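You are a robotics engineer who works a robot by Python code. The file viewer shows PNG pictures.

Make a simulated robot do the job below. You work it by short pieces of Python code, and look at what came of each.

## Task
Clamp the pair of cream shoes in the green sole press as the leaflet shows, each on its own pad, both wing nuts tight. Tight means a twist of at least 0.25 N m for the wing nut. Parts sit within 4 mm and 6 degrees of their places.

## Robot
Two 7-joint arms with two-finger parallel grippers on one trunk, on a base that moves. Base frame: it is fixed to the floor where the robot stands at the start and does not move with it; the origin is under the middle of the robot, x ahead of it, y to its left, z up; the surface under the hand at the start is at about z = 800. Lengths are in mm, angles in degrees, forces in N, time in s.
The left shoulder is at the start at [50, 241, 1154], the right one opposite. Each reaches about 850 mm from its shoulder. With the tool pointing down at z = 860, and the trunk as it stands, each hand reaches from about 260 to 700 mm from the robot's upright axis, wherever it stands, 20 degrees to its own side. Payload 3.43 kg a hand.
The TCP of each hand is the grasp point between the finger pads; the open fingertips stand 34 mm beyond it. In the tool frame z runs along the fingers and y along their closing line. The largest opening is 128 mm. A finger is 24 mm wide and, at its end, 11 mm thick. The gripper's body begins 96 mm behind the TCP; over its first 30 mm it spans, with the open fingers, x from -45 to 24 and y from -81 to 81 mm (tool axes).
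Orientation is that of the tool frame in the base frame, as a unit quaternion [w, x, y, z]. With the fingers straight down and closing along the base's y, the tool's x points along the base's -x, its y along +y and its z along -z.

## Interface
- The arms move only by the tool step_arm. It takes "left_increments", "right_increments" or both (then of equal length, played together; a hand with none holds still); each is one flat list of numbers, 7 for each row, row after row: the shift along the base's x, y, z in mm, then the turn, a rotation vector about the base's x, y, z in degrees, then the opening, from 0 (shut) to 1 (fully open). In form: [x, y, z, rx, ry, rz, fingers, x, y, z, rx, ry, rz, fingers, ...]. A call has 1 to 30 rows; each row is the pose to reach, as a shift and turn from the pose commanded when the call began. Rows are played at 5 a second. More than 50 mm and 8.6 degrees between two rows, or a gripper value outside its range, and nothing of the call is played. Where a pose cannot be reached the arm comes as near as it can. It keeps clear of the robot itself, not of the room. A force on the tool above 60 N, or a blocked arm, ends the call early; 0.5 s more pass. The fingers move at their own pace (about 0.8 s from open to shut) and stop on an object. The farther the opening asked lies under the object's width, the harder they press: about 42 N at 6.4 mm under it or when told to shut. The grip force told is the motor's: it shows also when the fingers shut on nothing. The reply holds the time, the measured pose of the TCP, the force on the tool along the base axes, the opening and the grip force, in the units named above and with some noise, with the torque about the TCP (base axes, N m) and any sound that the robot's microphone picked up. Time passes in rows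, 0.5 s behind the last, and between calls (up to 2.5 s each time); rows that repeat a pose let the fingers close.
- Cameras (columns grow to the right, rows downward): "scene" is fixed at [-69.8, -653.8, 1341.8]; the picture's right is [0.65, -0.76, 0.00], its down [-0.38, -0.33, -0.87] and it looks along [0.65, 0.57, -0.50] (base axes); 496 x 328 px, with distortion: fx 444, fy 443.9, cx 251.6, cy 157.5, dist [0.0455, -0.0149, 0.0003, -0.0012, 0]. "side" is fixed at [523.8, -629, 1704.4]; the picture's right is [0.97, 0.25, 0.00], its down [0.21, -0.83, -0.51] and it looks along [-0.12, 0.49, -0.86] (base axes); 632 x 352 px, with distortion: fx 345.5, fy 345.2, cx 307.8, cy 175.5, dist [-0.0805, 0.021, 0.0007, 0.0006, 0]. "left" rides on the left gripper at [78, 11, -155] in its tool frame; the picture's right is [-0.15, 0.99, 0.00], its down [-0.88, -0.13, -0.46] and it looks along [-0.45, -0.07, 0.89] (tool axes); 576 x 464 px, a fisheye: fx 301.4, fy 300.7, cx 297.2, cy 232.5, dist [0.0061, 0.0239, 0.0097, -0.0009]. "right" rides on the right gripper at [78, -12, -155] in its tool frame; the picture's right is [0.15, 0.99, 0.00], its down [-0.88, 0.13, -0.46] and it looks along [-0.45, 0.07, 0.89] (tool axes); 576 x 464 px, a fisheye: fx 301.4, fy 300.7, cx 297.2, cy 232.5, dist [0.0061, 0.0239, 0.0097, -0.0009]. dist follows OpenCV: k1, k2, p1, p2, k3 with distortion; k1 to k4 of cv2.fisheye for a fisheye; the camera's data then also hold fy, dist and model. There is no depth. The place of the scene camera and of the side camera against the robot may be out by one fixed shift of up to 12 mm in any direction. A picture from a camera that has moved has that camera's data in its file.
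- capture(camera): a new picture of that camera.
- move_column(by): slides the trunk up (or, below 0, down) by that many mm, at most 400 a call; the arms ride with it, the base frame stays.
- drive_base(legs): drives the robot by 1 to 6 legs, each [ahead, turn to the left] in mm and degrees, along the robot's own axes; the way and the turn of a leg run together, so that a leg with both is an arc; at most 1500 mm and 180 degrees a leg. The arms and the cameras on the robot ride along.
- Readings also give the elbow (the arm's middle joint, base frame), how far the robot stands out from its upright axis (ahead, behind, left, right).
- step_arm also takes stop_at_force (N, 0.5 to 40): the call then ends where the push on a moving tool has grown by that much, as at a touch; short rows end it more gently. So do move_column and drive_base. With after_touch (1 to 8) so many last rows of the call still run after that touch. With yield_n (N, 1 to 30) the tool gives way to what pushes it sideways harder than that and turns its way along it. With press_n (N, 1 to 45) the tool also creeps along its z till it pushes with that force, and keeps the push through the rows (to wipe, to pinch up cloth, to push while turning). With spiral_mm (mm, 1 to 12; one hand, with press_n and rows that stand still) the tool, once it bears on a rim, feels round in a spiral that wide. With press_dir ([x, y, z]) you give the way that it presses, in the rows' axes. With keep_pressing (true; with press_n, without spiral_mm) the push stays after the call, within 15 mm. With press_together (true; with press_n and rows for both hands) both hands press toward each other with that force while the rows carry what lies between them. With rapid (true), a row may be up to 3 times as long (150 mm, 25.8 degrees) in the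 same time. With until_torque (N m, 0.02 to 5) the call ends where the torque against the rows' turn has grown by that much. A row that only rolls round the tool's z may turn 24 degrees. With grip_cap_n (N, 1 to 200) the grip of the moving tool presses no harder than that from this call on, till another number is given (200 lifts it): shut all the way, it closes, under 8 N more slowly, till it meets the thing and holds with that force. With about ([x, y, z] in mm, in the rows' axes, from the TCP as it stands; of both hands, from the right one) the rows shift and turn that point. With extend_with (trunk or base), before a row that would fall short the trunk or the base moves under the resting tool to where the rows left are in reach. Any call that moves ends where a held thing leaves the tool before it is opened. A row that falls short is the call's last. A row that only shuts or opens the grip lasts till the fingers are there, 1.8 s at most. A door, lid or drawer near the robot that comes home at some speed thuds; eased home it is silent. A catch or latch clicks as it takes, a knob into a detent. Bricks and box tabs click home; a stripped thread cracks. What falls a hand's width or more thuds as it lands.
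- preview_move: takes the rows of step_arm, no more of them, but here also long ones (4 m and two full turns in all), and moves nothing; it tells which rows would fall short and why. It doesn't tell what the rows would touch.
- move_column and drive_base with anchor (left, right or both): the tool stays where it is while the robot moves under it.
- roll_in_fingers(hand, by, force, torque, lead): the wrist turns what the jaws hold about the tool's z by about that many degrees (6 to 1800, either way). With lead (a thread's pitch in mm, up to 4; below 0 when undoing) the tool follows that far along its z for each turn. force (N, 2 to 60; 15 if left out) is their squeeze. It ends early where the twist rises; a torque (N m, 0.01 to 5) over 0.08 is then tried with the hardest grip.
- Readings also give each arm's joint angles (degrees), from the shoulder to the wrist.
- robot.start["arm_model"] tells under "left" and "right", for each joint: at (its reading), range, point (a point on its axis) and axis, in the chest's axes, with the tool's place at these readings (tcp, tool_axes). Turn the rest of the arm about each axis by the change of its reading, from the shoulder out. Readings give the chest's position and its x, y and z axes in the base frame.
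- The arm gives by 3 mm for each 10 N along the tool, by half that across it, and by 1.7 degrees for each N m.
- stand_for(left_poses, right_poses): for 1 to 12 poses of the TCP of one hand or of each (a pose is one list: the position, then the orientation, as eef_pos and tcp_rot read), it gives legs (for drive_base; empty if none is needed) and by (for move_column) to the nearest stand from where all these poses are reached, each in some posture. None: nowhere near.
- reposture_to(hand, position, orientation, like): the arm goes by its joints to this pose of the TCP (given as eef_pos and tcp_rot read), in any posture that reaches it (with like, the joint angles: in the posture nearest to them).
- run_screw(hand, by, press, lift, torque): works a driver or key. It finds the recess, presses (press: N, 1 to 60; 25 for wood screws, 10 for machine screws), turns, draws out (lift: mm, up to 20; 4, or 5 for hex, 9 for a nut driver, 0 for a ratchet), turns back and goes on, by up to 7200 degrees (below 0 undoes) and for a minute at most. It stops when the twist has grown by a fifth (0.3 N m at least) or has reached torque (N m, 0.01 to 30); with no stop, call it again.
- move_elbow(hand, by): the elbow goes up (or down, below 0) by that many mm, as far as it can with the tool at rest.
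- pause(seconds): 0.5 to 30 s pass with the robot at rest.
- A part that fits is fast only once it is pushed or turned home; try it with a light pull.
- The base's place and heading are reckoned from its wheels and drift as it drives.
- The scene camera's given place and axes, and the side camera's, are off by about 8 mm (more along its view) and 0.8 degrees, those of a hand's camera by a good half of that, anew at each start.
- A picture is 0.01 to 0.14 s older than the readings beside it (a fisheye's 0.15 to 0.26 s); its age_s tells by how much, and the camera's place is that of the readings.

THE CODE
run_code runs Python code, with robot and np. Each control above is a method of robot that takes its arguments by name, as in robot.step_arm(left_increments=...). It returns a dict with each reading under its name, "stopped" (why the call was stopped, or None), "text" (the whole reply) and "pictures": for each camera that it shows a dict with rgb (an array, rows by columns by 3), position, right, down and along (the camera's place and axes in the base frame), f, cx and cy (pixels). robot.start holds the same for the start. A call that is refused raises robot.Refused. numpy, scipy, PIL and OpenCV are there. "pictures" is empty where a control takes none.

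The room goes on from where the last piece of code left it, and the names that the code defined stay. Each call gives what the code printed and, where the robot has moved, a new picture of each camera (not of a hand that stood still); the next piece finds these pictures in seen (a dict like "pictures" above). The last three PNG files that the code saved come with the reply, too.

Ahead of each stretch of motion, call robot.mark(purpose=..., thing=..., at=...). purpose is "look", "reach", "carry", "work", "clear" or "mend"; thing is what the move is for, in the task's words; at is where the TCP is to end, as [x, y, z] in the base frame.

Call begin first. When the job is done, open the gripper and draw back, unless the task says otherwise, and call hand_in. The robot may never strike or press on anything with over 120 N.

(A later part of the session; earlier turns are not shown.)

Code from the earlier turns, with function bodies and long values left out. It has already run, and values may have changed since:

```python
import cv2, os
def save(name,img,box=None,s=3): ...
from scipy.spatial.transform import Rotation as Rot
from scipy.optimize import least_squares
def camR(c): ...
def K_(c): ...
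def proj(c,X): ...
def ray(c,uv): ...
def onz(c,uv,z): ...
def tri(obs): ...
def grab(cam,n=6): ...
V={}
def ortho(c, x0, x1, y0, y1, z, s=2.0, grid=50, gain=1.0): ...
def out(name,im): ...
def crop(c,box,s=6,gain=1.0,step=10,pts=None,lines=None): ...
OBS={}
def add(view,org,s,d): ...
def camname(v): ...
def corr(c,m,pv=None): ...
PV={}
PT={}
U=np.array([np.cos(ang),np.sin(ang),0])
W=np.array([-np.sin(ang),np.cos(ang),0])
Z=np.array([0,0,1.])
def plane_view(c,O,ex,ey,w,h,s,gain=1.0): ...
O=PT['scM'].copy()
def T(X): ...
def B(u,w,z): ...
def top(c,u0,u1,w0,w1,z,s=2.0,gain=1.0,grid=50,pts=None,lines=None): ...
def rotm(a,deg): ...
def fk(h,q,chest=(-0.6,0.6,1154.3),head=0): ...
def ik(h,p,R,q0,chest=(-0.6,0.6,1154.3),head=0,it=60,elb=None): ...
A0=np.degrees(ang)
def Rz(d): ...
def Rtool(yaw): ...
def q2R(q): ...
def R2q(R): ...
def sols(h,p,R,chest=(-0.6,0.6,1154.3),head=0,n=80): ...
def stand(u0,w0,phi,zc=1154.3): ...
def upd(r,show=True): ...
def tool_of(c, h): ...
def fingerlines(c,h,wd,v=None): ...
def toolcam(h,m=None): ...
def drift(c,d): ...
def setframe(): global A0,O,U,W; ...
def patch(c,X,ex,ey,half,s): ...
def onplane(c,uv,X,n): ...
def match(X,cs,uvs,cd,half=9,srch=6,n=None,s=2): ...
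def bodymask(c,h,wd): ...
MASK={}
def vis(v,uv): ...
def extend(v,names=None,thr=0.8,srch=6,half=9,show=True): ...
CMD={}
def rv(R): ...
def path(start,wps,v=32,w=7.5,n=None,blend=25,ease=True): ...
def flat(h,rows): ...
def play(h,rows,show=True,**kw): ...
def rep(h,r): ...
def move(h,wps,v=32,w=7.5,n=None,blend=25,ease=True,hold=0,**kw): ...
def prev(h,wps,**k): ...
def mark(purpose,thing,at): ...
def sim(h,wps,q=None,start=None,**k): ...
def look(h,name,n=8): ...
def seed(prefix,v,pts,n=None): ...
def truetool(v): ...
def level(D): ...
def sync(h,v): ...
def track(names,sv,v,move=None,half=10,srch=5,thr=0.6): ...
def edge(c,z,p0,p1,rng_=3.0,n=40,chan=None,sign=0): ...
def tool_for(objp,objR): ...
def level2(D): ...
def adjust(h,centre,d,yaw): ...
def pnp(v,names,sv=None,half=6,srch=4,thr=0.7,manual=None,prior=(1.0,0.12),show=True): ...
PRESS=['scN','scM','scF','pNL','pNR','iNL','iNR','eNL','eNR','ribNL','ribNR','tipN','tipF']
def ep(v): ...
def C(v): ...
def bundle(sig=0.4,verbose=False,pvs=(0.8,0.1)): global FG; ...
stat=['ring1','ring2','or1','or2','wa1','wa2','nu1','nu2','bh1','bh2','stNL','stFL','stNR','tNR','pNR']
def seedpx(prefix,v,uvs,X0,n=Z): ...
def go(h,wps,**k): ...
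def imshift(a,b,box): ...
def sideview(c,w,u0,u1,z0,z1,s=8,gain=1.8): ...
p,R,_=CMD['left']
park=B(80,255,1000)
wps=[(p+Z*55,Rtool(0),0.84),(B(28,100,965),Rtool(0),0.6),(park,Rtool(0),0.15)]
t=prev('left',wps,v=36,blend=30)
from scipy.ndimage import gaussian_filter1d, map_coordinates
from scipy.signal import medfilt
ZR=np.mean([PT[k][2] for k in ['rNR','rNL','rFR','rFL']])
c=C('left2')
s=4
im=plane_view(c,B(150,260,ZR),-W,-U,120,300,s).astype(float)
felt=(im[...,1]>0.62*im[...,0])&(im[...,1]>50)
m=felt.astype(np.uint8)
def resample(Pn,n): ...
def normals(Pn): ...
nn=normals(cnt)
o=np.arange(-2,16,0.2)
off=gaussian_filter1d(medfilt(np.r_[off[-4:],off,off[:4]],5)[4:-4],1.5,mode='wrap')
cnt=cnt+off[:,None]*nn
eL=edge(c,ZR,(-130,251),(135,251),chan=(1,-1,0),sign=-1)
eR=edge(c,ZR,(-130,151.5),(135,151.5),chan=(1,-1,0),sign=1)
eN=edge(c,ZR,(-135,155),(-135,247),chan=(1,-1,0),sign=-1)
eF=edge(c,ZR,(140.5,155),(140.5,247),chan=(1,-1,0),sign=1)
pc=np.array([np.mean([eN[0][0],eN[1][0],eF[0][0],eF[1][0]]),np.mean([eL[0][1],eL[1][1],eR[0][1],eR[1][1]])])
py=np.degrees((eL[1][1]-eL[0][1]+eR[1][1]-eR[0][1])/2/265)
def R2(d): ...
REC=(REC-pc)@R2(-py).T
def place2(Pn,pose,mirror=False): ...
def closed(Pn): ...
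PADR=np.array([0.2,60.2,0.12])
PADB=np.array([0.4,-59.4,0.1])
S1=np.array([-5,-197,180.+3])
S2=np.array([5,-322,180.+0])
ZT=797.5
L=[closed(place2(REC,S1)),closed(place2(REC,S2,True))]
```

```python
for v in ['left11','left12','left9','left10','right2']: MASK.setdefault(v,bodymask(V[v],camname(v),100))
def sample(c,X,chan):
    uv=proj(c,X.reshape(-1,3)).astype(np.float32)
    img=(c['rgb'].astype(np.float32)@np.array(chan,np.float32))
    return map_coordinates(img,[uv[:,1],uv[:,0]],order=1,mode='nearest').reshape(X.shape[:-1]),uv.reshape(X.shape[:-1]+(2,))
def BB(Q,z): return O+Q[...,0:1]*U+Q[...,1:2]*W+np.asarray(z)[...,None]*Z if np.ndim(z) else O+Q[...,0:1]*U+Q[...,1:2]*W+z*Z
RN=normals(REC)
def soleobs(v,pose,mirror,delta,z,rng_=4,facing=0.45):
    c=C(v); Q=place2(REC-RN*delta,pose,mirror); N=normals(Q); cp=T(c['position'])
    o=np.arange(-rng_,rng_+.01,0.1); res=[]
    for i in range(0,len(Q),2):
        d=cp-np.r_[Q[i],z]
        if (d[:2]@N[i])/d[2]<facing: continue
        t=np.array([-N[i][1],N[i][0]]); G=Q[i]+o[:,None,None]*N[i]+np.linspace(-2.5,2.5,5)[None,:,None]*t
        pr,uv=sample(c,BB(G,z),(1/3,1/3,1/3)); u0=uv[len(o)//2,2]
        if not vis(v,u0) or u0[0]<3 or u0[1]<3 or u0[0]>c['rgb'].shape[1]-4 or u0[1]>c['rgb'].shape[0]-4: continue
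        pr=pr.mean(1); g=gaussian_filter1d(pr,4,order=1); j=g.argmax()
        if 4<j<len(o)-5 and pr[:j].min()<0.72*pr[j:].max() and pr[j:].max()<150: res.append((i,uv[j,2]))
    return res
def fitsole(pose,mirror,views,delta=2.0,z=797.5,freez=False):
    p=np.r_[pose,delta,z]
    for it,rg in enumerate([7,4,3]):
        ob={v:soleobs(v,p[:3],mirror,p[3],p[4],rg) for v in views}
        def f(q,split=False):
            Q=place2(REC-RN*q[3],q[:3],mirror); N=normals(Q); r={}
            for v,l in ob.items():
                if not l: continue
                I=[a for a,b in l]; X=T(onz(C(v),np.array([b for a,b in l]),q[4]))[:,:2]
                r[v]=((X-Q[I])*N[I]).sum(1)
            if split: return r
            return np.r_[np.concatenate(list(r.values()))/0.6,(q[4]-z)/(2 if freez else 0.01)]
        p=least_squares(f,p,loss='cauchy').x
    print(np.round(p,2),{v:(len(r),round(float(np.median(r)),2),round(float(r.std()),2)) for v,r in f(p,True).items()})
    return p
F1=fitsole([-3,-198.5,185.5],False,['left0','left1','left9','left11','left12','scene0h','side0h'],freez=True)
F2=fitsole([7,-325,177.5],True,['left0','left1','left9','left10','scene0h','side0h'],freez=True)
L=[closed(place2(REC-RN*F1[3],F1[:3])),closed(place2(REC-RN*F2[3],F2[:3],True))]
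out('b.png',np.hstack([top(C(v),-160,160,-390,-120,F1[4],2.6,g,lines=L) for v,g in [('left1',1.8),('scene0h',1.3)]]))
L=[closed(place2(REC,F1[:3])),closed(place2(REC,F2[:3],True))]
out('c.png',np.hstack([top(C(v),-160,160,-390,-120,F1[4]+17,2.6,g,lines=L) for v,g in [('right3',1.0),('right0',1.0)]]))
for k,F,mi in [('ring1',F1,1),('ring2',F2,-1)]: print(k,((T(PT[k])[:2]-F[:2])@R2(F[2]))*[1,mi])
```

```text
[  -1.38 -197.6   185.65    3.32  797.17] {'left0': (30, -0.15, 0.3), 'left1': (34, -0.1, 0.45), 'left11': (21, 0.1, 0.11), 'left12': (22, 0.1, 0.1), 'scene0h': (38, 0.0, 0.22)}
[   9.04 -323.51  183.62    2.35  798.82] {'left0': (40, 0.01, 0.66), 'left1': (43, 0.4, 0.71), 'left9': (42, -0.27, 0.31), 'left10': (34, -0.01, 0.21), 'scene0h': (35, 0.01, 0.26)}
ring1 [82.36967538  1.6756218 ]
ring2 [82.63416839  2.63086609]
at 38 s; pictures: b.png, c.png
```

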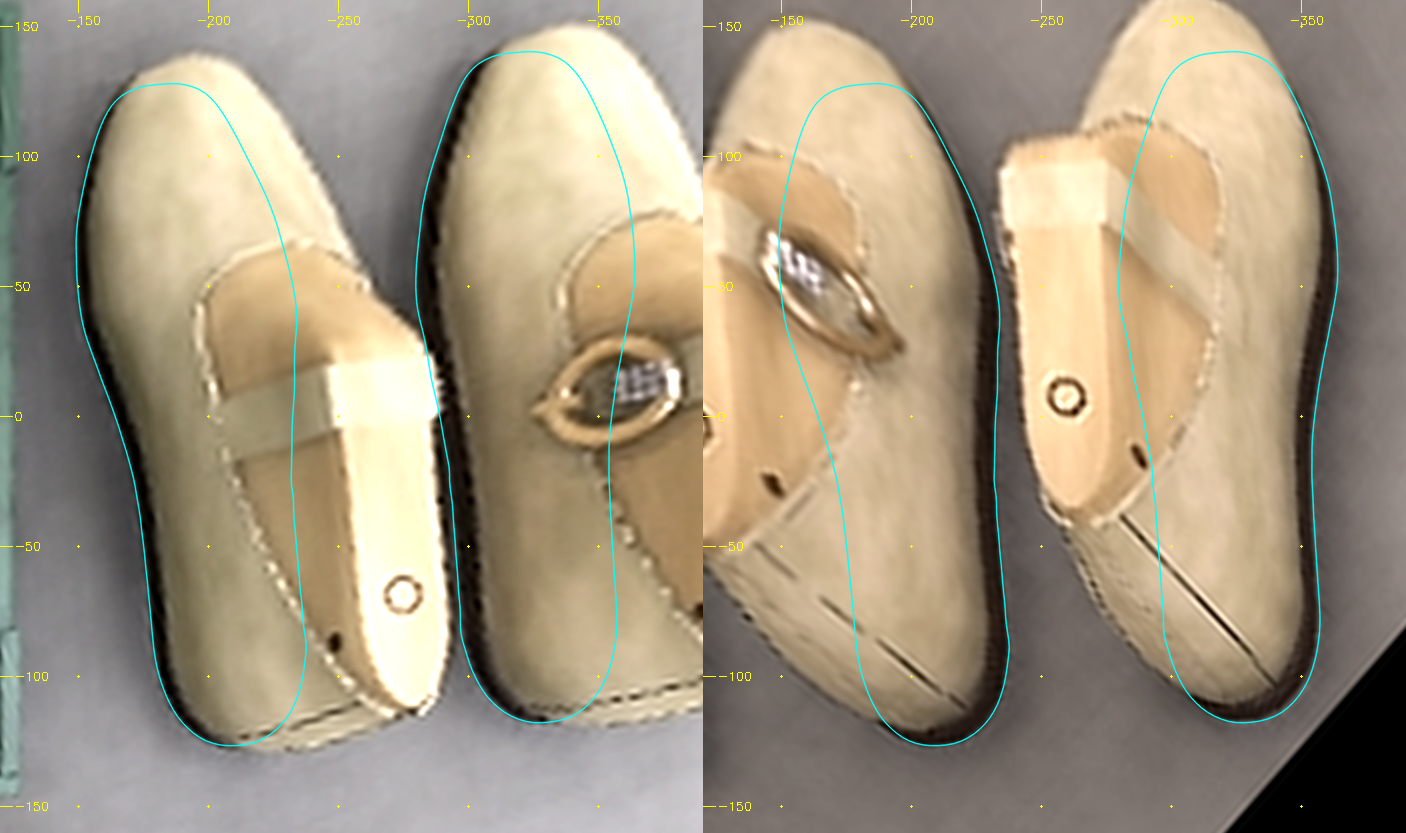

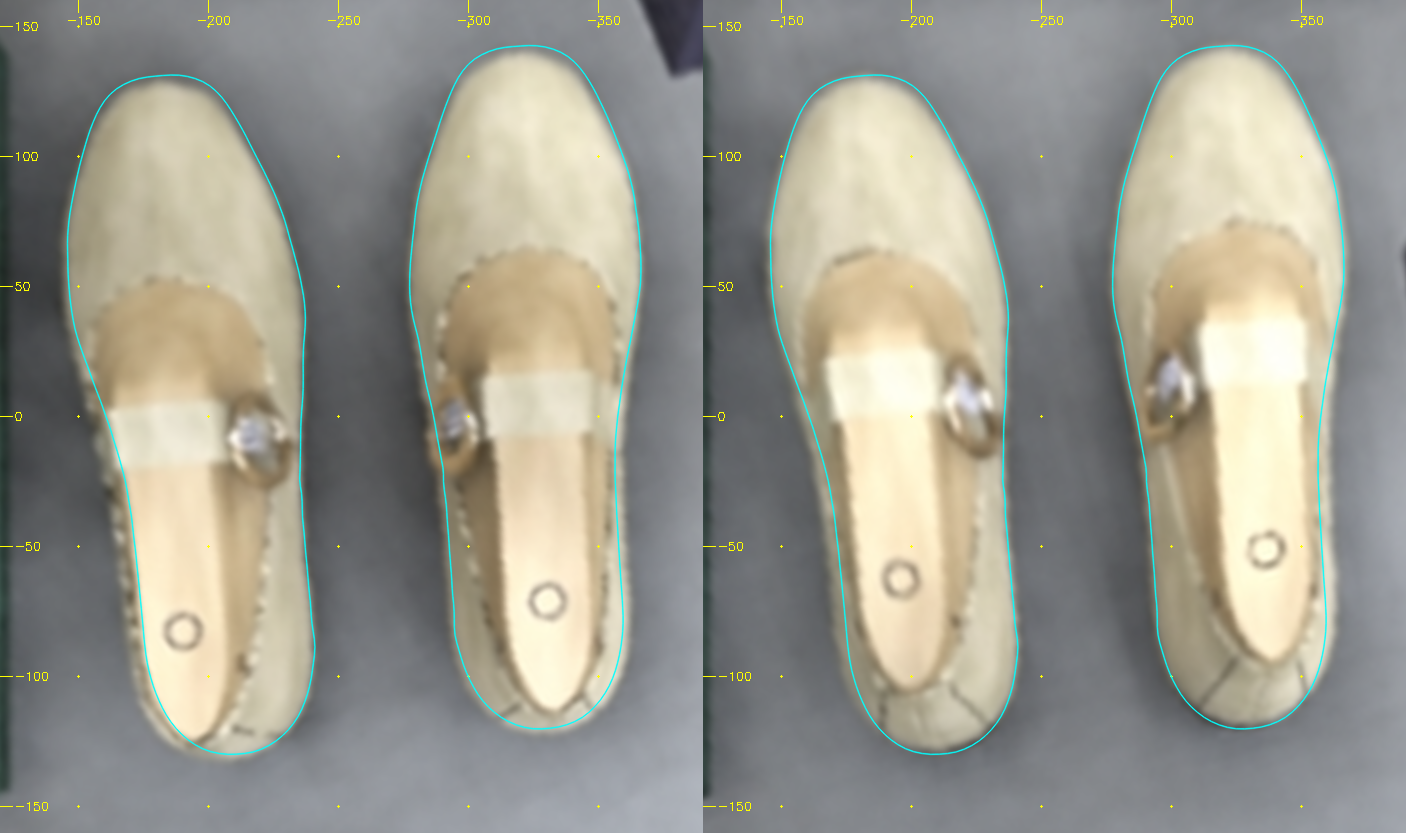

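```python
ZT=798.0
RING=np.array([82.5,2.15])
def shoepose(F,k,mi):
    # position from the sole fit, with the ring (same on both lasts) as a check
    e=T(PT[k])[:2]-(F[:2]+R2(F[2])@(RING*[1,mi])); return np.r_[F[:2]+e*0.7,F[2]]
SH1=shoepose(F1,'ring1',1); SH2=shoepose(F2,'ring2',-1); print(SH1,SH2)
def shoept(S_,x,y,z): q=S_[:2]+R2(S_[2])@[x,y]; return B(q[0],q[1],z)
g1=shoept(SH1,33,1.9,ZT+13+34); Rg=Rtool(SH1[2]-180)
sync('right','right3'); CMD['right'][2]=1.0
wps=[(g1+Z*125,Rg,0.75)]
q=sim('right',wps+[(g1,Rg,0.75)],v=40)
mark('reach','cream shoe (right)',g1)
r=go('right',wps,v=36)
look('right','right4',10)
out('a.png',crop(V['right4'],(100,0,576,340),3,1.0,20,pts=proj(C('right4'),np.array([PT[k] for k in PRESS+stat]))))
```

```text
[  -1.32162112 -197.25643001  185.64861383] [   8.92068629 -323.1833536   183.62461116]
[ -23. -261. 1145.] [  -1.  130.   28.  116.  -43.   91. -141.] 0.0 [-186. -513. 1362.]
[ -25. -252. 1116.] [  -3.  131.   26.  120.  -45.   85. -137.] 0.0 [-180. -509. 1362.]
[ -27. -240. 1083.] [  -6.  132.   25.  124.  -47.   79. -132.] 0.0 [-170. -501. 1364.]
[ -29. -229. 1050.] [ -10.  134.   24.  127.  -49.   72. -126.] 0.0 [-158. -489. 1368.]
[ -31. -218. 1017.] [ -15.  137.   23.  130.  -52.   64. -120.] 0.0 [-143. -471. 1372.]
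[ -33. -207.  984.] [ -21.  140.   22.  131.  -56.   57. -114.] 0.0 [-125. -448. 1374.]
[ -34. -202.  950.] [ -26.  143.   21.  132.  -60.   50. -109.] 0.0 [-106. -427. 1372.]
[ -34. -202.  915.] [ -32.  146.   19.  133.  -66.   43. -105.] 0.0 [ -87. -407. 1364.]
[ -34. -202.  880.] [-39. 146.  19. 132. -75.  40. -99.] 0.0 [ -64. -396. 1344.]
[ -34. -202.  855.] [-45. 146.  19. 131. -81.  38. -94.] 0.0 [ -48. -389. 1327.]
[ -34. -202.  845.] [-47. 147.  19. 131. -84.  36. -92.] 0.0 [ -43. -382. 1322.]
t 41.0 right tcp [ -35.1 -203.   970.3] rot [ 0.  -0.3  5.4] F [-1.  -0.   0.7] M [ 0.   -0.01  0.  ] w 96.4 gf 0.1
   q [-27.8, 134.9, 28.7, 132.2, -63.5, 59.9, -105.7] elbow [-103. -460. 1349.] chest z 1156.6 stopped None ["right joints allow a turn about the tool's z of: [280.0, -70.0]"]
right4 cam-implied tcp [ -35.28 -202.49  968.85] minus cmd [-1.3  -0.09 -1.15] [ 0.04 -0.25 -0.3 ]
at 41 s; pictures: scene, right, side, a.png
```

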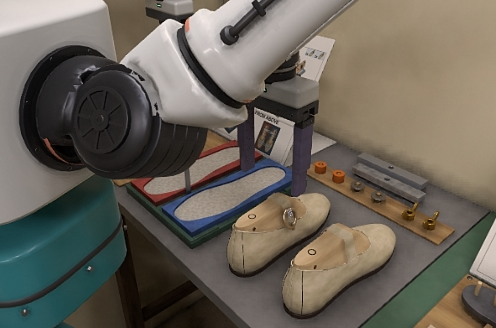

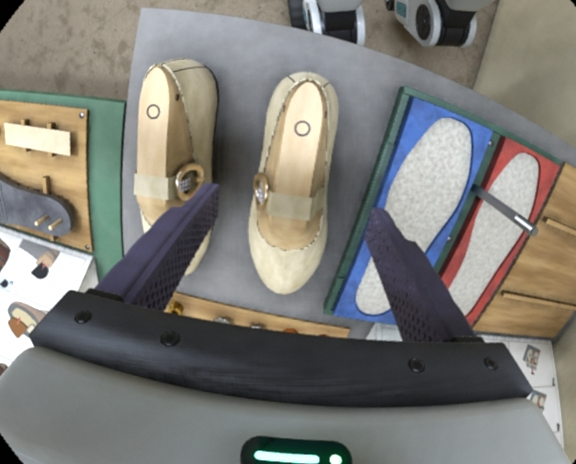

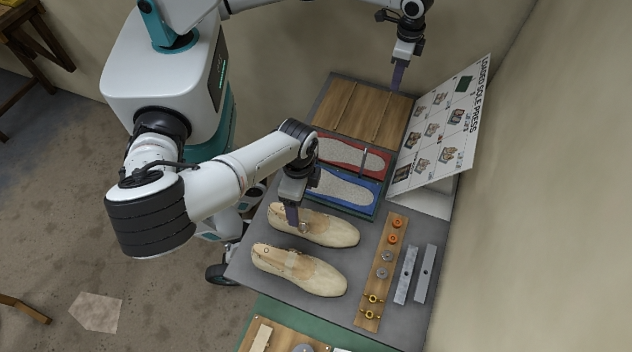

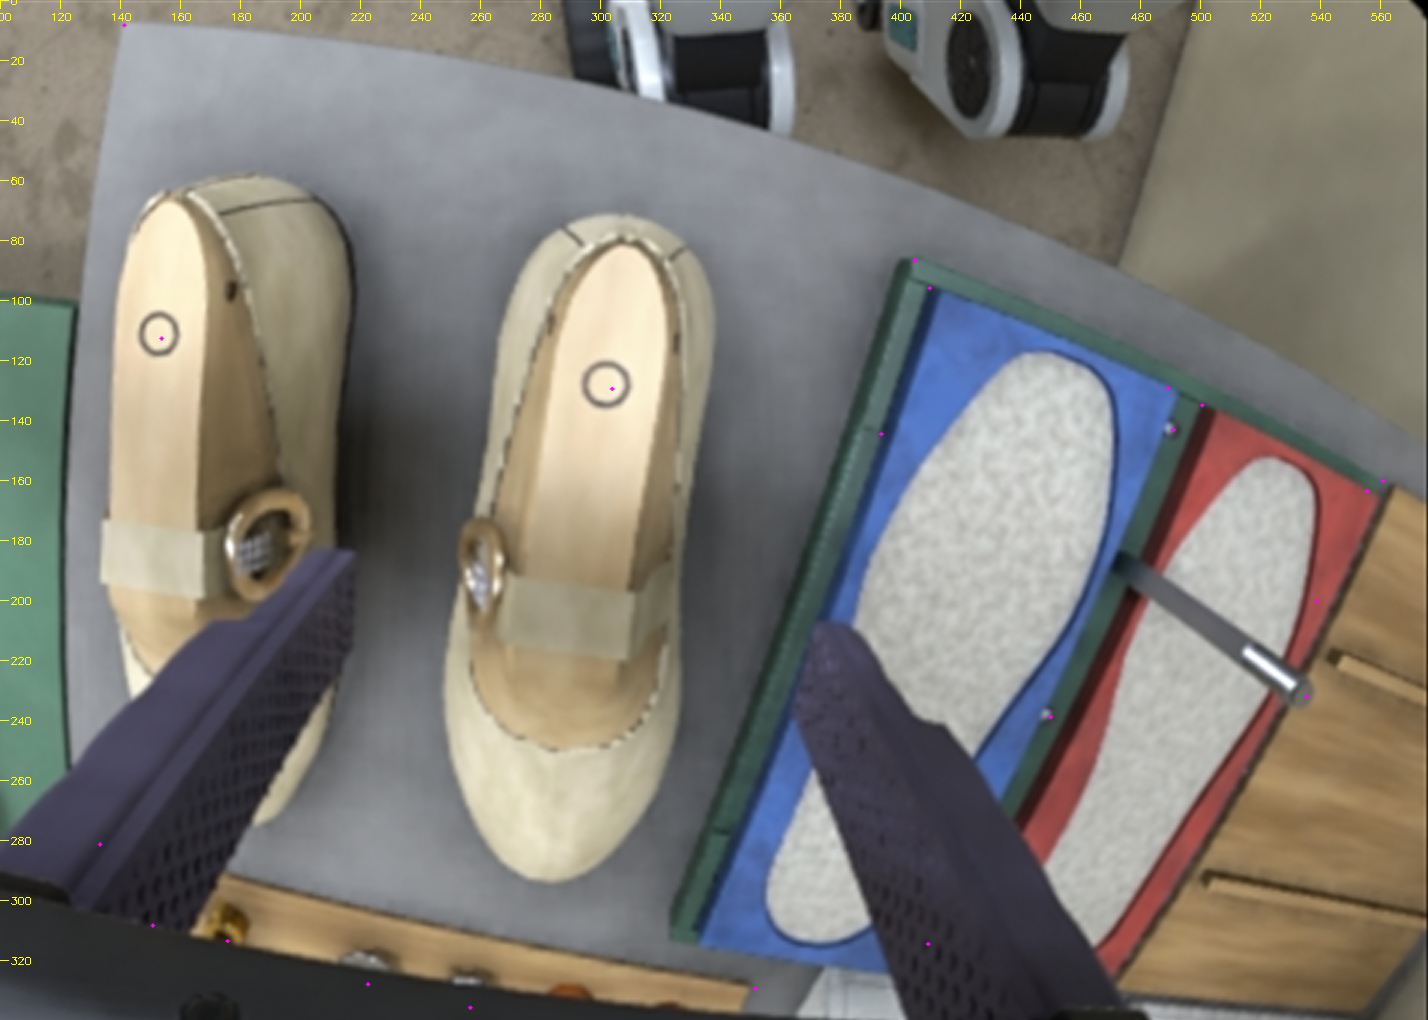

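```python
add('right4',(100,0),3,dict(ring1=(606,384),ring2=(159,334),scN=(1171,429),scM=(1047,715),tipN=(1302,693),tNR=(117,22),pNR=(912,259)))
# pad felt and hollow features, now fixed in the press
kb=seed('pb','left13',[(u,w,822.7) for u,w in[(-110,-55),(-40,-45),(-40,-75),(-10,-60),(30,-60),(105,-60)]])
kr=seed('pr','left13',[(u,w,822.7) for u,w in[(-110,55),(-85,45),(-85,75),(-45,40),(-45,80),(-10,50),(-10,80),(25,60),(60,62),(105,62)]])
for v in ['left11','left12']: extend(v,kr,thr=0.7,half=11,srch=4)
extend('left9',kr,thr=0.7,half=11,srch=4); extend('left10',kr,thr=0.7,half=11,srch=4)
extend('right4',kb+kr,thr=0.55,half=13,srch=4)
bundle()
for k in ['ring1','ring2','tipN','tipF']+kb+kr: print(k,np.round(T(PT[k]),1),len(OBS[k]))
for v in ['right3','right4']: print(v,np.round(T(truetool(v)[0]),1),np.round(PV[v],2))
F1=fitsole(F1[:3],False,['left0','left1','left9','left11','left12','scene0h'],delta=3,z=798)
F2=fitsole(F2[:3],True,['left0','left1','left9','left10','scene0h','right4'],delta=3,z=798)
for k,F,mi in [('ring1',F1,1),('ring2',F2,-1)]: print(k,((T(PT[k])[:2]-F[:2])@R2(F[2]))*[1,mi])
out('a.png',top(C('right4'),-150,150,-270,-130,ZT+18,4.5,1.0,lines=[closed(place2(REC,F1[:3]))]))
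```

```text
left11 5 {'pr3': [0.5, 0.8], 'pr4': [0.4, 1.0], 'pr5': [0.2, 0.9], 'pr6': [0.3, 1.0], 'pr7': [0.3, 1.1]}
left12 5 {'pr3': [0.0, 0.1], 'pr4': [-0.0, 0.1], 'pr5': [0.1, 0.1], 'pr6': [0.0, 0.1], 'pr7': [-0.0, 0.1]}
left9 1 {'pr4': [-0.4, -0.4]}
left10 6 {'pr1': [-0.0, 1.3], 'pr2': [-0.2, 0.8], 'pr4': [-0.2, 0.3], 'pr5': [-0.6, 0.3], 'pr7': [-0.8, 0.2], 'pr8': [-0.6, 1.3]}
right4 9 {'pb0': [0.5, 0.2], 'pb1': [0.4, 0.0], 'pb2': [0.3, 0.1], 'pr0': [0.6, 0.2], 'pr2': [0.8, -0.8], 'pr5': [-0.2, -1.1], 'pr6': [0.1, -1.4], 'pr7': [0.1, -1.4], 'pr8': [0.8, -1.5]}
cost 132.4 dof 534 FG [64.6 11.5 33.9] drift [-2.82 -0.5   0.28] [-0.21  0.49  0.03] [0.54 0.73 0.07]
left [ 4.99  1.12 -3.65 -0.41  0.46  0.47] [0.41 0.46 1.61 0.09 0.08 0.08]
right [ 3.87 -0.3   7.1   0.51 -0.38 -0.46] [0.46 0.49 1.57 0.1  0.1  0.09]
frame [469.65 -71.39   0.  ] -8.038
ring1 [ -83.1 -207.7  890.4] 11
ring2 [ -73.4 -326.3  890.6] 11
tipN [-69.1   0.4 931.2] 12
tipF [ 68.9   0.9 973.1] 5
pb0 [-109.4  -54.1  823.5] 2
pb1 [-39.7 -44.1 823.5] 2
pb2 [-39.7 -74.  823.5] 2
pb3 [ -9.9 -59.9 822.7] 1
pb4 [ 30.1 -59.8 822.7] 1
pb5 [105.1 -59.7 822.7] 1
pr0 [-109.5   55.6  823.7] 2
pr1 [-84.6  45.7 823.7] 2
pr2 [-84.7  75.4 823.5] 3
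pr3 [-44.7  40.5 823.3] 3
pr4 [-44.9  80.4 823.4] 5
pr5 [-10.1  50.6 823.4] 5
pr6 [-10.1  80.5 823.4] 4
pr7 [ 24.8  60.7 823.5] 5
pr8 [ 59.6  62.8 823.6] 3
pr9 [104.9  62.3 822.7] 1
right3 [ -21.8 -266.2 1159.6] [-0.74  0.36  0.28 -0.04 -0.1   0.04]
right4 [ -34.7 -201.4  968.9] [ 0.68  0.45  0.22 -0.01  0.08 -0.03]
[  -1.38 -197.84  185.72    2.53  798.  ] {'left0': (30, -0.19, 0.29), 'left1': (34, -0.15, 0.44), 'left11': (21, 0.2, 0.12), 'left12': (21, 0.2, 0.11), 'scene0h': (38, -0.0, 0.24)}
[   9.24 -323.78  183.66    2.66  798.  ] {'left0': (40, 0.11, 0.65), 'left1': (43, 0.51, 0.7), 'left9': (42, -0.24, 0.3), 'left10': (34, -0.14, 0.21), 'scene0h': (35, 0.0, 0.27)}
ring1 [82.27192059  1.67312954]
ring2 [82.63001437  2.76197677]
at 41 s; pictures: a.png
```

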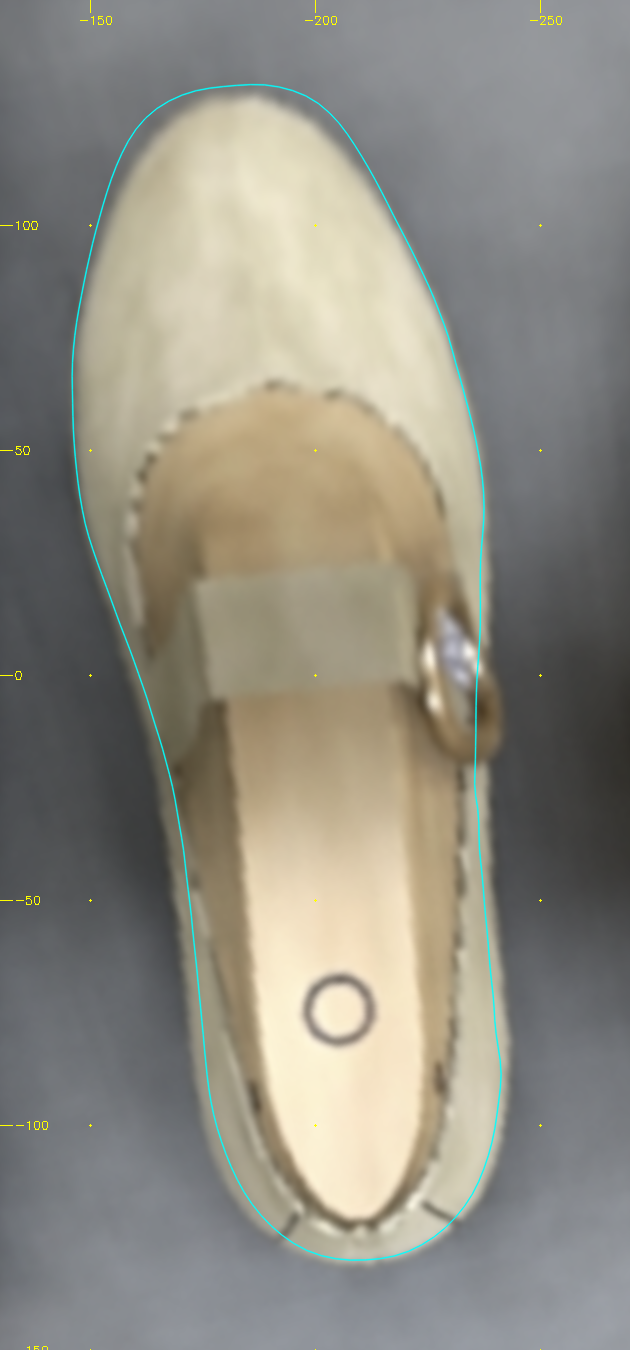

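```python
SH1=shoepose(F1,'ring1',1); SH2=shoepose(F2,'ring2',-1); print(SH1,SH2)
def inshoe(X,S_,mi): t=T(X); return np.round(np.r_[((t[:2]-S_[:2])@R2(S_[2]))*[1,mi],t[2]-ZT],1)
X,e=tri([(C('left1'),(66.2,111.9)),(C('right4'),(201.7,179)),(C('left9'),(97.3,179))]); print('tongue',inshoe(X,SH2,-1),e)
X,e=tri([(C('left1'),(20+112/3.2,362/3.2)),(C('right4'),(100+268/3,543/3)),(C('left9'),(60+73/3,550/3))]); print('buckle',inshoe(X,SH2,-1),e)
X,e=tri([(C('left9'),(60+254/3,518/3)),(C('right4'),(100+628/3,659/3))]); print('strap front',inshoe(X,SH1,1),e)
X,e=tri([(C('left9'),(60+232/3,466/3)),(C('right4'),(100+633/3,590/3))]); print('strap rear',inshoe(X,SH1,1),e)
sync('right','right4')
g1=shoept(SH1,33,2.3,ZT+13+34); Rg=Rtool(SH1[2]-180)
r=go('right',[(g1,Rg,0.75)],v=28)
look('right','right5',10)
out('a.png',crop(V['right5'],(60,0,576,340),2.8,1.0,20,pts=proj(C('right5'),np.array([PT[k] for k in PRESS+stat]))))
```

```text
[  -1.25730912 -197.48824309  185.71982055] [   9.1193909  -323.36215895  183.66198821]
tongue [16.7 35.5 46. ] [[-0.4, 0.8], [0.3, -1.1], [0.1, -0.4]]
buckle [19.3 30.3 69.5] [[0.2, -0.5], [-0.3, 0.8], [0.0, 0.1]]
strap front [  8.1 -14.8  92.2] [[0.1, -0.8], [-0.6, 1.0]]
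strap rear [ 28.8 -13.2  91.4] [[0.0, -0.2], [-0.1, 0.2]]
t 42.7 right tcp [ -32.9 -205.3  845.6] rot [-0.3 -0.   6.1] F [ 0.5 -0.6  0.1] M [-0.01  0.03  0.01] w 96.4 gf 0.1
   q [-51.9, 136.3, 27.3, 130.9, -89.3, 47.9, -91.7] elbow [ -37. -426. 1285.] chest z 1156.0 stopped None ["right joints allow a turn about the tool's z of: [260.0, -80.0]"]
right5 cam-implied tcp [ -32.75 -205.12  844.84] minus cmd [ 1.11 -2.05 -0.16] [-0.31  0.12  0.26]
at 43 s; pictures: scene, right, side, a.png
```

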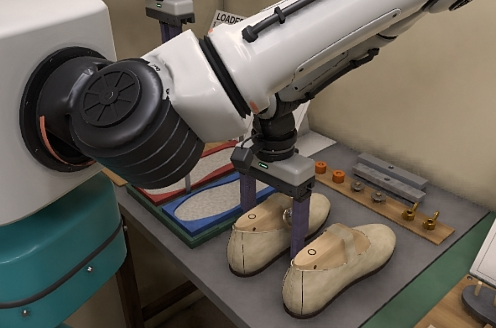

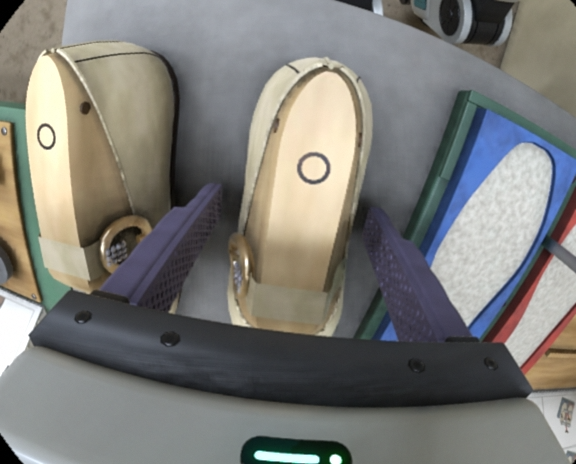

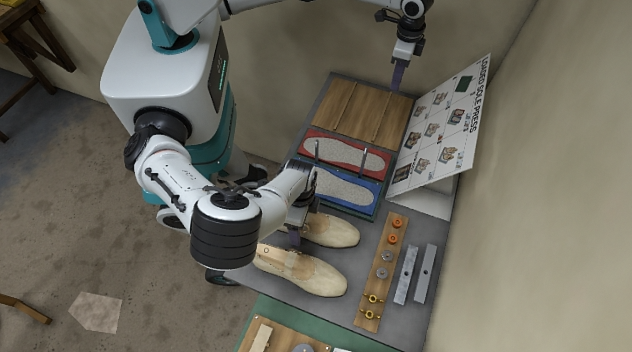

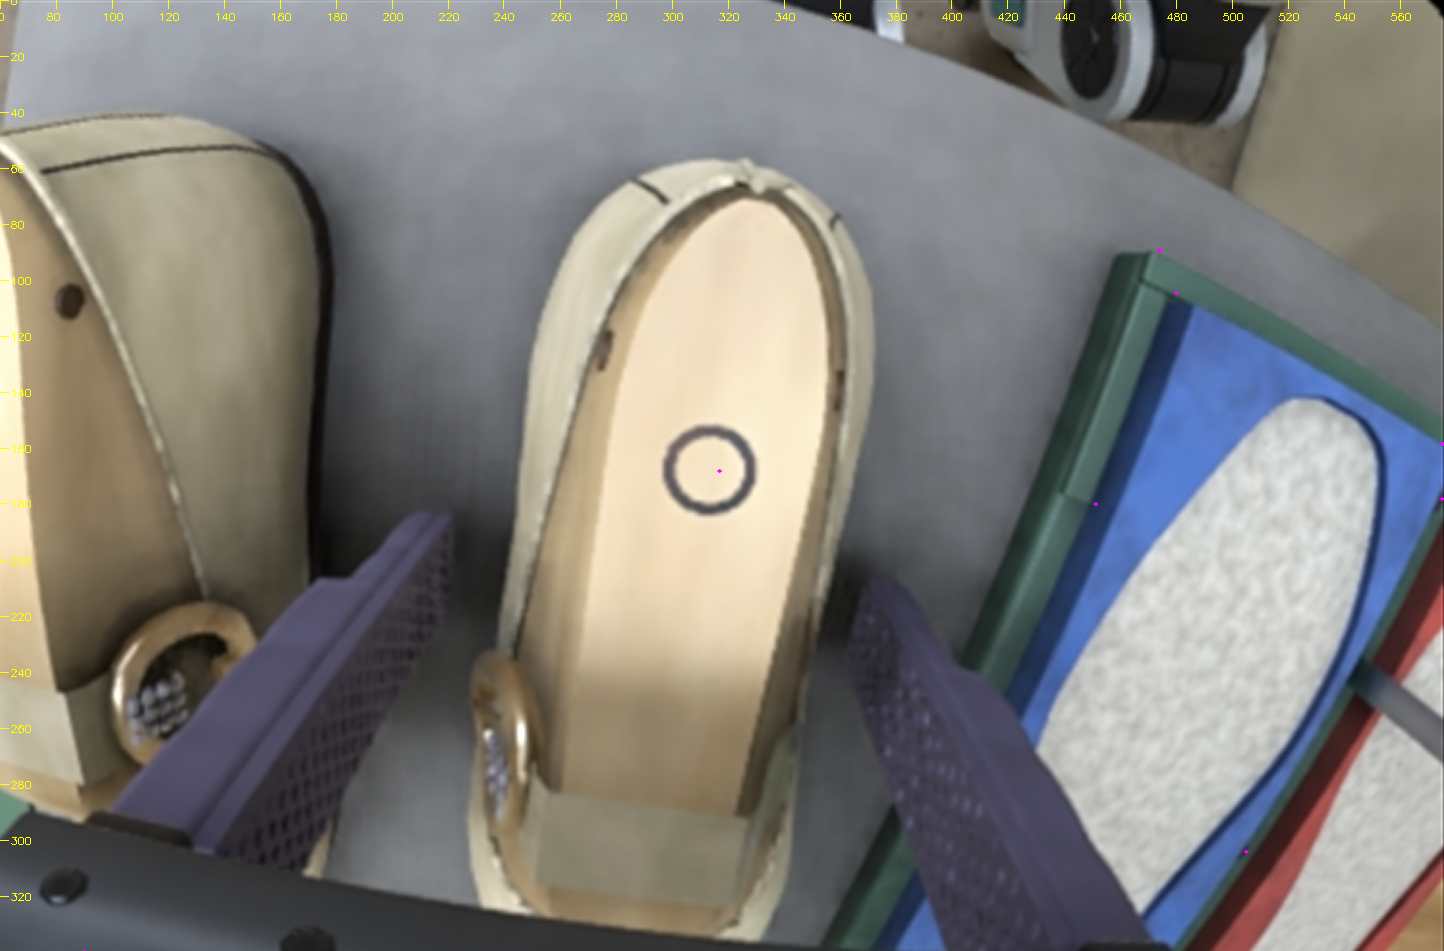

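```python
add('right5',(60,0),2.8,dict(ring1=(710,470),pNR=(1152,254)))
extend('right5',['ring2','pb0','pb1','pb2'],thr=0.6,half=9,srch=5)
bundle()
p5r,R5r=truetool('right5'); print(np.round(T(p5r),1),np.round(PV['right5'],2),T(CMD['right'][0]),Rz(-A0)@rv(R5r@Rtool(0).T))
F1=fitsole(F1[:3],False,['left0','left1','left9','left11','left12','scene0h'],delta=3,z=798)
F2=fitsole(F2[:3],True,['left0','left1','left9','left10','scene0h','right4','right5'],delta=3,z=798)
SH1=shoepose(F1,'ring1',1); SH2=shoepose(F2,'ring2',-1); print(SH1,SH2,inshoe(p5r,SH1,1),T(PT['ring1']))
sync('right','right5')
g1=shoept(SH1,33,2.3,ZT+13+34); Rg=Rtool(SH1[2]-180)
r=play('right',[(g1,Rg,0.68),(g1,Rg,0.0)])
look('right','right6',10)
out('a.png',np.hstack([crop(V[v],(190,40,400,340),3.4,1.0,20) for v in('right5','right6')]))
```

```text
right5 4 {'ring2': [-0.2, 2.9], 'pb0': [1.3, -3.7], 'pb1': [0.1, -4.0], 'pb2': [-0.2, -3.4]}
cost 140.8 dof 546 FG [64.8 11.5 33.9] drift [-2.88 -0.42  0.27] [-0.08  0.64  0.02] [0.53 0.7  0.07]
left [ 5.08  0.97 -3.55 -0.44  0.45  0.49] [0.41 0.46 1.61 0.09 0.08 0.08]
right [ 4.06 -0.26  6.32  0.51 -0.43 -0.47] [0.44 0.47 1.55 0.09 0.09 0.09]
frame [469.96 -71.42   0.  ] -8.06
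[ -33.7 -204.8  846.8] [ 0.46  0.32 -1.96 -0.01  0.01 -0.06] [ -34.09820222 -203.09063481  845.        ] [-0.32662527  0.11453043  6.05416705]
[  -1.77 -198.39  185.74    1.95  798.  ] {'left0': (30, -0.2, 0.27), 'left1': (34, -0.05, 0.46), 'left11': (21, 0.1, 0.13), 'left12': (21, 0.1, 0.14), 'scene0h': (38, -0.0, 0.28)}
[   9.06 -324.37  183.67    1.94  798.  ] {'left0': (40, 0.1, 0.64), 'left1': (43, 0.51, 0.7), 'left9': (42, -0.19, 0.31), 'left10': (34, -0.19, 0.22), 'scene0h': (35, -0.0, 0.27)}
[  -1.50603863 -197.92469509  185.74021273] [   8.96248365 -323.97026566  183.67045405] [32.7  3.6 48.8] [ -83.26599352 -208.11731082  889.44446845]
t 44.0 right tcp [ -34.6 -204.7  844.1] rot [0.1 0.4 5.5] F [ 0.6 -0.8  1.7] M [ 0.13  0.1  -0.02] w 71.8 gf 42.1
   q [-52.2, 136.3, 27.4, 130.6, -89.0, 47.6, -91.7] elbow [ -38. -429. 1282.] chest z 1156.0 stopped None ["right joints allow a turn about the tool's z of: [260.0, -80.0]"]
right6 cam-implied tcp [ -33.88 -203.88  844.47] minus cmd [ 0.23 -0.36 -0.53] [ 0.09  0.42 -0.12]
at 44 s; pictures: scene, right, side, a.png
```

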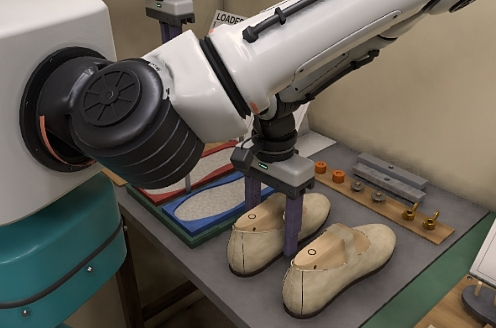

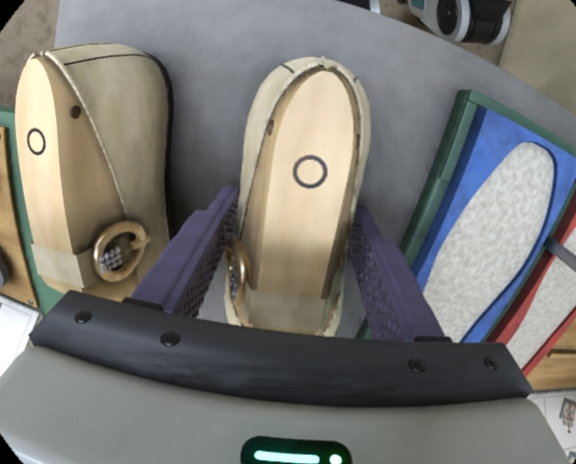

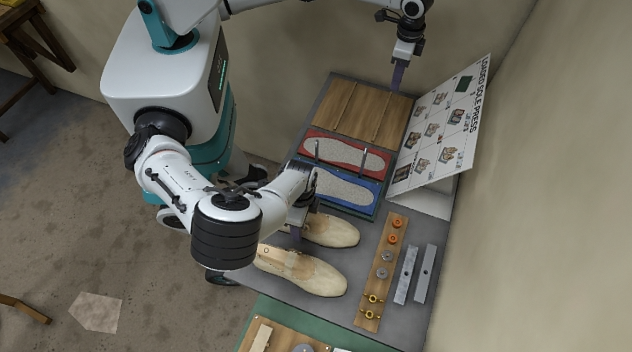

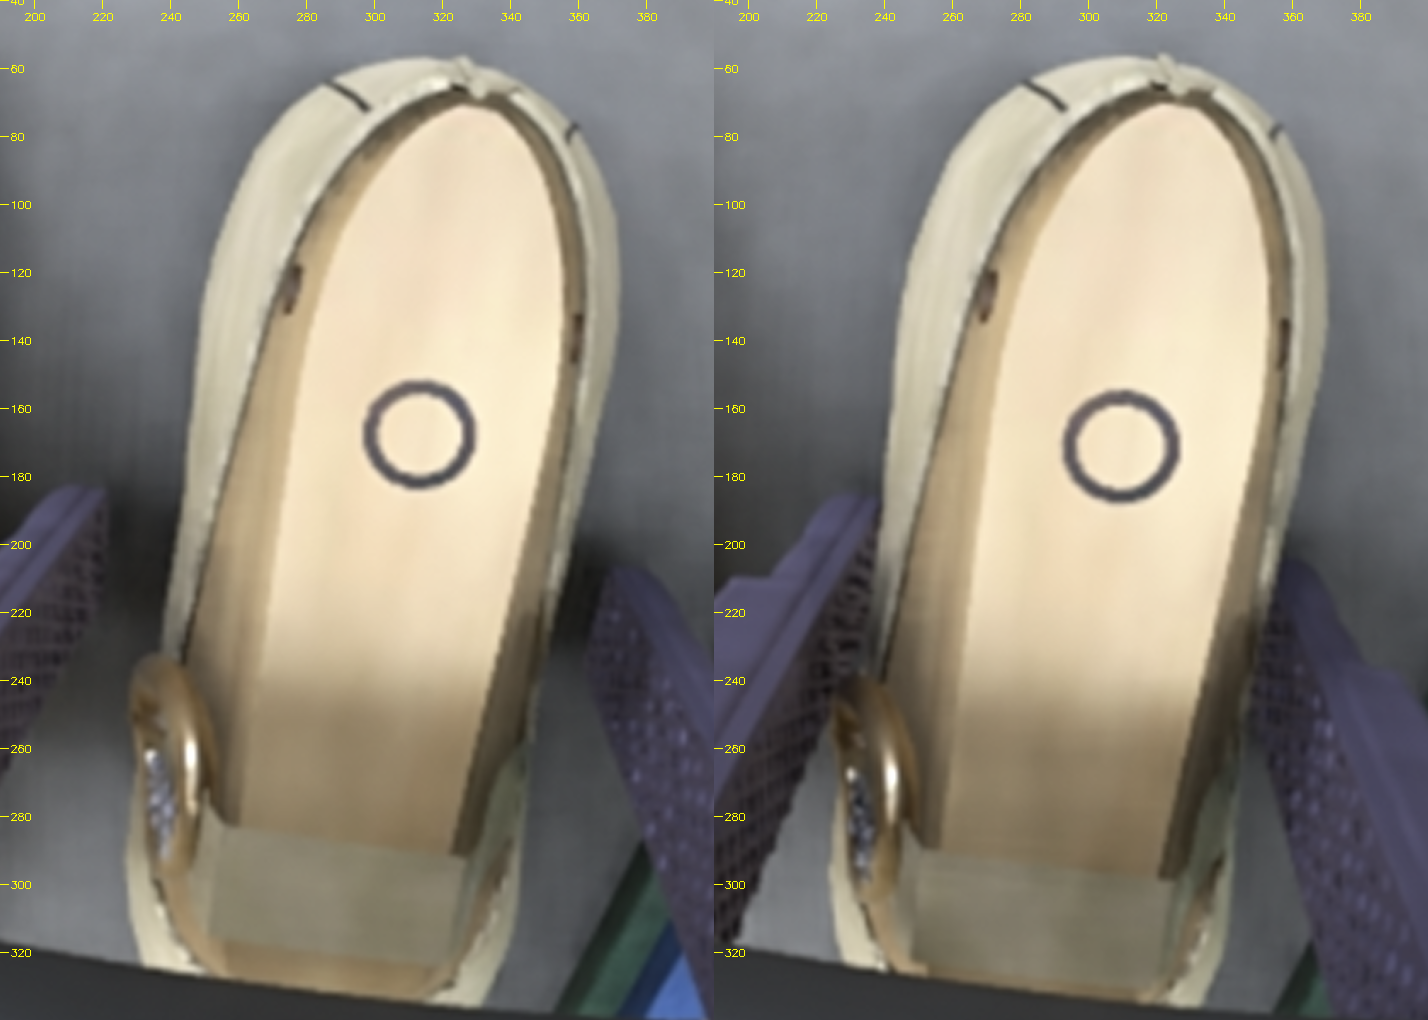

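```python
def pxmatch(a,b,uv,half=11,srch=10):
    g=lambda v: cv2.GaussianBlur(np.log(V[v]['rgb'].astype(np.float32).mean(2)+10),(0,0),0.7)
    A=g(a); Bm=g(b); A=A-cv2.GaussianBlur(A,(0,0),6); Bm=Bm-cv2.GaussianBlur(Bm,(0,0),6)
    x,y=int(round(uv[0])),int(round(uv[1]))
    m=cv2.matchTemplate(Bm[y-half-srch:y+half+srch+1,x-half-srch:x+half+srch+1],A[y-half:y+half+1,x-half:x+half+1],cv2.TM_CCOEFF_NORMED); j,i=np.unravel_index(m.argmax(),m.shape)
    if min(i,j)==0 or max(i,j)==2*srch: return None
    d=np.array([i-srch-(m[j,i+1]-m[j,i-1])/2/(m[j,i+1]-2*m[j,i]+m[j,i-1]),j-srch-(m[j+1,i]-m[j-1,i])/2/(m[j+1,i]-2*m[j,i]+m[j-1,i])])
    return np.array(uv)+d,m.max()
def shoeframe(S_): return B(S_[0],S_[1],ZT),Rz(A0+S_[2])
def shoemodel(v,S_,feats):
    o_,R_=shoeframe(S_); ztop=PT['ring1'][2]
    return [(uv,R_.T@(onz(C(v),[uv],ztop+dz)[0]-o_),hf) for uv,dz,hf in feats]
def inhand(model,ref,v,H0,gp=None,srch=10,sig=(1.5,1.5)):
    """pose (t,R) of the shoe in the tool frame from view v; H0 is the first guess"""
    tc=toolcam(camname(v)); ob=[(X,pxmatch(ref,v,uv,hf,srch)) for uv,X,hf in model]; ob=[(X,m) for X,m in ob if m is not None and m[1]>0.7]
    Xs=np.array([X for X,m in ob]); uv=np.array([m[0] for X,m in ob]); gp=np.array([33,0,22.]) if gp is None else gp
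    def pose(q):
        R=H0[1]@Rot.from_rotvec(np.radians(q[3:])).as_matrix(); return H0[0]+H0[1]@(gp+q[:3])-R@gp,R
    def f(q):
        t,R=pose(q); return np.r_[((proj(tc,Xs@R.T+t)-uv)/0.3).ravel(),q[:3]/sig[0],q[3:]/sig[1]]
    s=least_squares(f,np.zeros(6),loss='soft_l1'); print('in hand change',np.round(s.x,2),'n',len(ob),'rms px',round(float(np.sqrt((s.fun[:-6]**2).mean())*0.3),2))
    return pose(s.x)
feats=[((313.5,167.8),0,19),((258,282),0,9),((324,291),0,9),((328,65),-6,10),((293,68),-25,9),((276,125),-12,10),((359,139),-12,10),((243,262),-18,12)]
M1=shoemodel('right5',SH1,feats)
o_,R_=shoeframe(SH1); H5=(R5r.T@(o_-p5r),R5r.T@R_)
H6=inhand(M1,'right5','right6',H5,sig=(3,1.0))
obs=pnp('right6',['ring2','pb0','pb1','pb2','pNR'],sv='right5',half=9,srch=5,thr=0.6)
p6r,R6r=truetool('right6'); print('shoe now',T(p6r+R6r@H6[0]),rv(R6r@H6[1]@R_.T),SH1)
print('tool in shoe frame',-H6[1].T@H6[0])
HOLD=H6
def tgt(pad,z): return B(pad[0],pad[1],z),Rz(A0+pad[2])
ZF=np.mean([PT[k][2] for k in kr if len(OBS[k])>2]); print('felt',ZF,'tips',PT['tipN'][2],PT['tipF'][2])
pp,Rr=tool_for(*tgt(PADR,ZF))
print(T(pp))
def yawR(R,d): return Rz(d)@R
sync('right','right6'); CMD['right'][2]=0
p0,R0_,_=CMD['right']; tot=-(SH1[2]-PADR[2])
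hi=pp+Z*(992-ZF)
wps=[(p0+Z*110,R0_,0),(p0+Z*170+U*20+W*15,yawR(Rr,-tot*0.80),0),(B(25,-130,hi[2]),yawR(Rr,-tot*0.45),0),(hi-W*30,Rr,0),(hi,Rr,0)]
rows=path(CMD['right'],wps,v=36,w=8,blend=30); print(len(rows))
q=sim('right',wps,v=36,w=8,blend=30)
```

```text
in hand change [-0.67  1.32  4.76  0.2   0.22  0.4 ] n 8 rms px 0.28
right6 tcp [ -34.39 -203.8   842.16] rot [0.11 0.4  5.65] pv [ 0.14 -1.52  1.85 -0.02  0.02 -0.03] {'ring2': [0.1, -0.1], 'pb0': [0.1, 0.0], 'pb1': [0.1, -0.1], 'pb2': [0.1, 0.0], 'pNR': [-0.4, 0.1]}
shoe now [  -1.57419227 -197.90918089  798.15676442] [ 0.25564154  0.03396146 -0.00243079] [  -1.50603863 -197.92469509  185.74021273]
tool in shoe frame [33.27263387  2.39013745 43.98549495]
felt 822.7465382009531 tips 930.7577414677381 972.6829845507838
[ 33.46755501  62.6598182  866.73203315]
30
[ -34. -204.  858.] [-50. 136.  28. 131. -87.  49. -93.] 0.0 [ -42. -432. 1289.]
[ -34. -204.  887.] [-45. 134.  29. 132. -81.  53. -97.] 0.0 [ -55. -445. 1301.]
[ -34. -204.  921.] [ -39.  132.   31.  133.  -74.   58. -100.] 0.0 [ -71. -458. 1313.]
[ -33. -203.  941.] [ -36.  132.   32.  132.  -71.   61. -101.] 0.0 [ -79. -464. 1319.]
[ -31. -201.  959.] [-33. 132.  33. 131. -67.  63. -96.] 0.0 [ -87. -466. 1327.]
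[ -26. -197.  978.] [-31. 133.  34. 129. -63.  64. -90.] 0.0 [ -93. -464. 1335.]
[ -22. -194.  989.] [-30. 134.  34. 128. -61.  65. -84.] 0.0 [ -97. -461. 1342.]
[ -18. -191.  998.] [-28. 135.  34. 126. -58.  65. -78.] 0.0 [-100. -456. 1349.]
[ -14. -186. 1005.] [-28. 137.  33. 125. -56.  66. -72.] 0.0 [-102. -450. 1356.]
[ -10. -181. 1012.] [-27. 139.  33. 123. -54.  65. -66.] 0.0 [-104. -442. 1363.]
[  -5. -174. 1017.] [-27. 141.  33. 121. -52.  65. -60.] 0.0 [-105. -433. 1369.]
[   1. -166. 1021.] [-27. 143.  33. 119. -50.  64. -53.] 0.0 [-105. -422. 1375.]
[   5. -159. 1024.] [-27. 146.  32. 117. -48.  64. -47.] 0.0 [-106. -412. 1381.]
[  10. -152. 1027.] [-29. 146.  34. 115. -48.  65. -39.] 0.0 [-100. -408. 1377.]
[  15. -143. 1030.] [-31. 146.  37. 113. -49.  67. -30.] 0.0 [ -92. -404. 1372.]
[  20. -134. 1033.] [-34. 146.  40. 111. -50.  68. -21.] 0.0 [ -84. -400. 1366.]
[  23. -124. 1034.] [-37. 146.  44. 109. -51.  70. -12.] 0.0 [ -75. -395. 1359.]
[  25. -113. 1035.] [-40. 146.  48. 108. -53.  72.  -3.] 0.0 [ -66. -390. 1351.]
[  26. -103. 1036.] [-43. 146.  52. 106. -55.  74.   7.] 0.0 [ -57. -384. 1342.]
[  27.  -89. 1036.] [-48. 146.  58. 104. -58.  77.  17.] 0.0 [ -44. -377. 1327.]
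[  28.  -74. 1036.] [-54. 147.  65. 102. -62.  81.  28.] 0.0 [ -29. -368. 1307.]
[  29.  -59. 1036.] [-64. 147.  78. 100. -68.  88.  39.] 0.0 [ -10. -358. 1271.]
[  29.  -44. 1036.] [-64. 147.  78. 100. -69.  86.  47.] 9.7 [ -10. -358. 1271.]
[  30.  -29. 1036.] [-64. 147.  78. 100. -69.  84.  55.] 19.4 [ -10. -358. 1271.]
[  31.  -14. 1036.] [-64. 147.  78. 100. -69.  84.  63.] 30.3 [ -10. -358. 1271.]
[  32.    1. 1036.] [-64. 147.  78.  99. -68.  84.  70.] 42.9 [ -10. -358. 1271.]
[  33.   22. 1036.] [-64. 147.  78.  98. -67.  84.  76.] 62.3 [ -10. -358. 1271.]
[  33.   40. 1036.] [-64. 147.  78.  97. -66.  84.  83.] 78.8 [ -10. -358. 1271.]
[  33.   52. 1036.] [-64. 147.  78.  96. -65.  84.  83.] 90.5 [ -10. -358. 1271.]
[  33.   63. 1036.] [-64. 147.  78.  96. -65.  84.  83.] 100.3 [ -10. -358. 1271.]
at 44 s; pictures: none, as the robot has not moved
```

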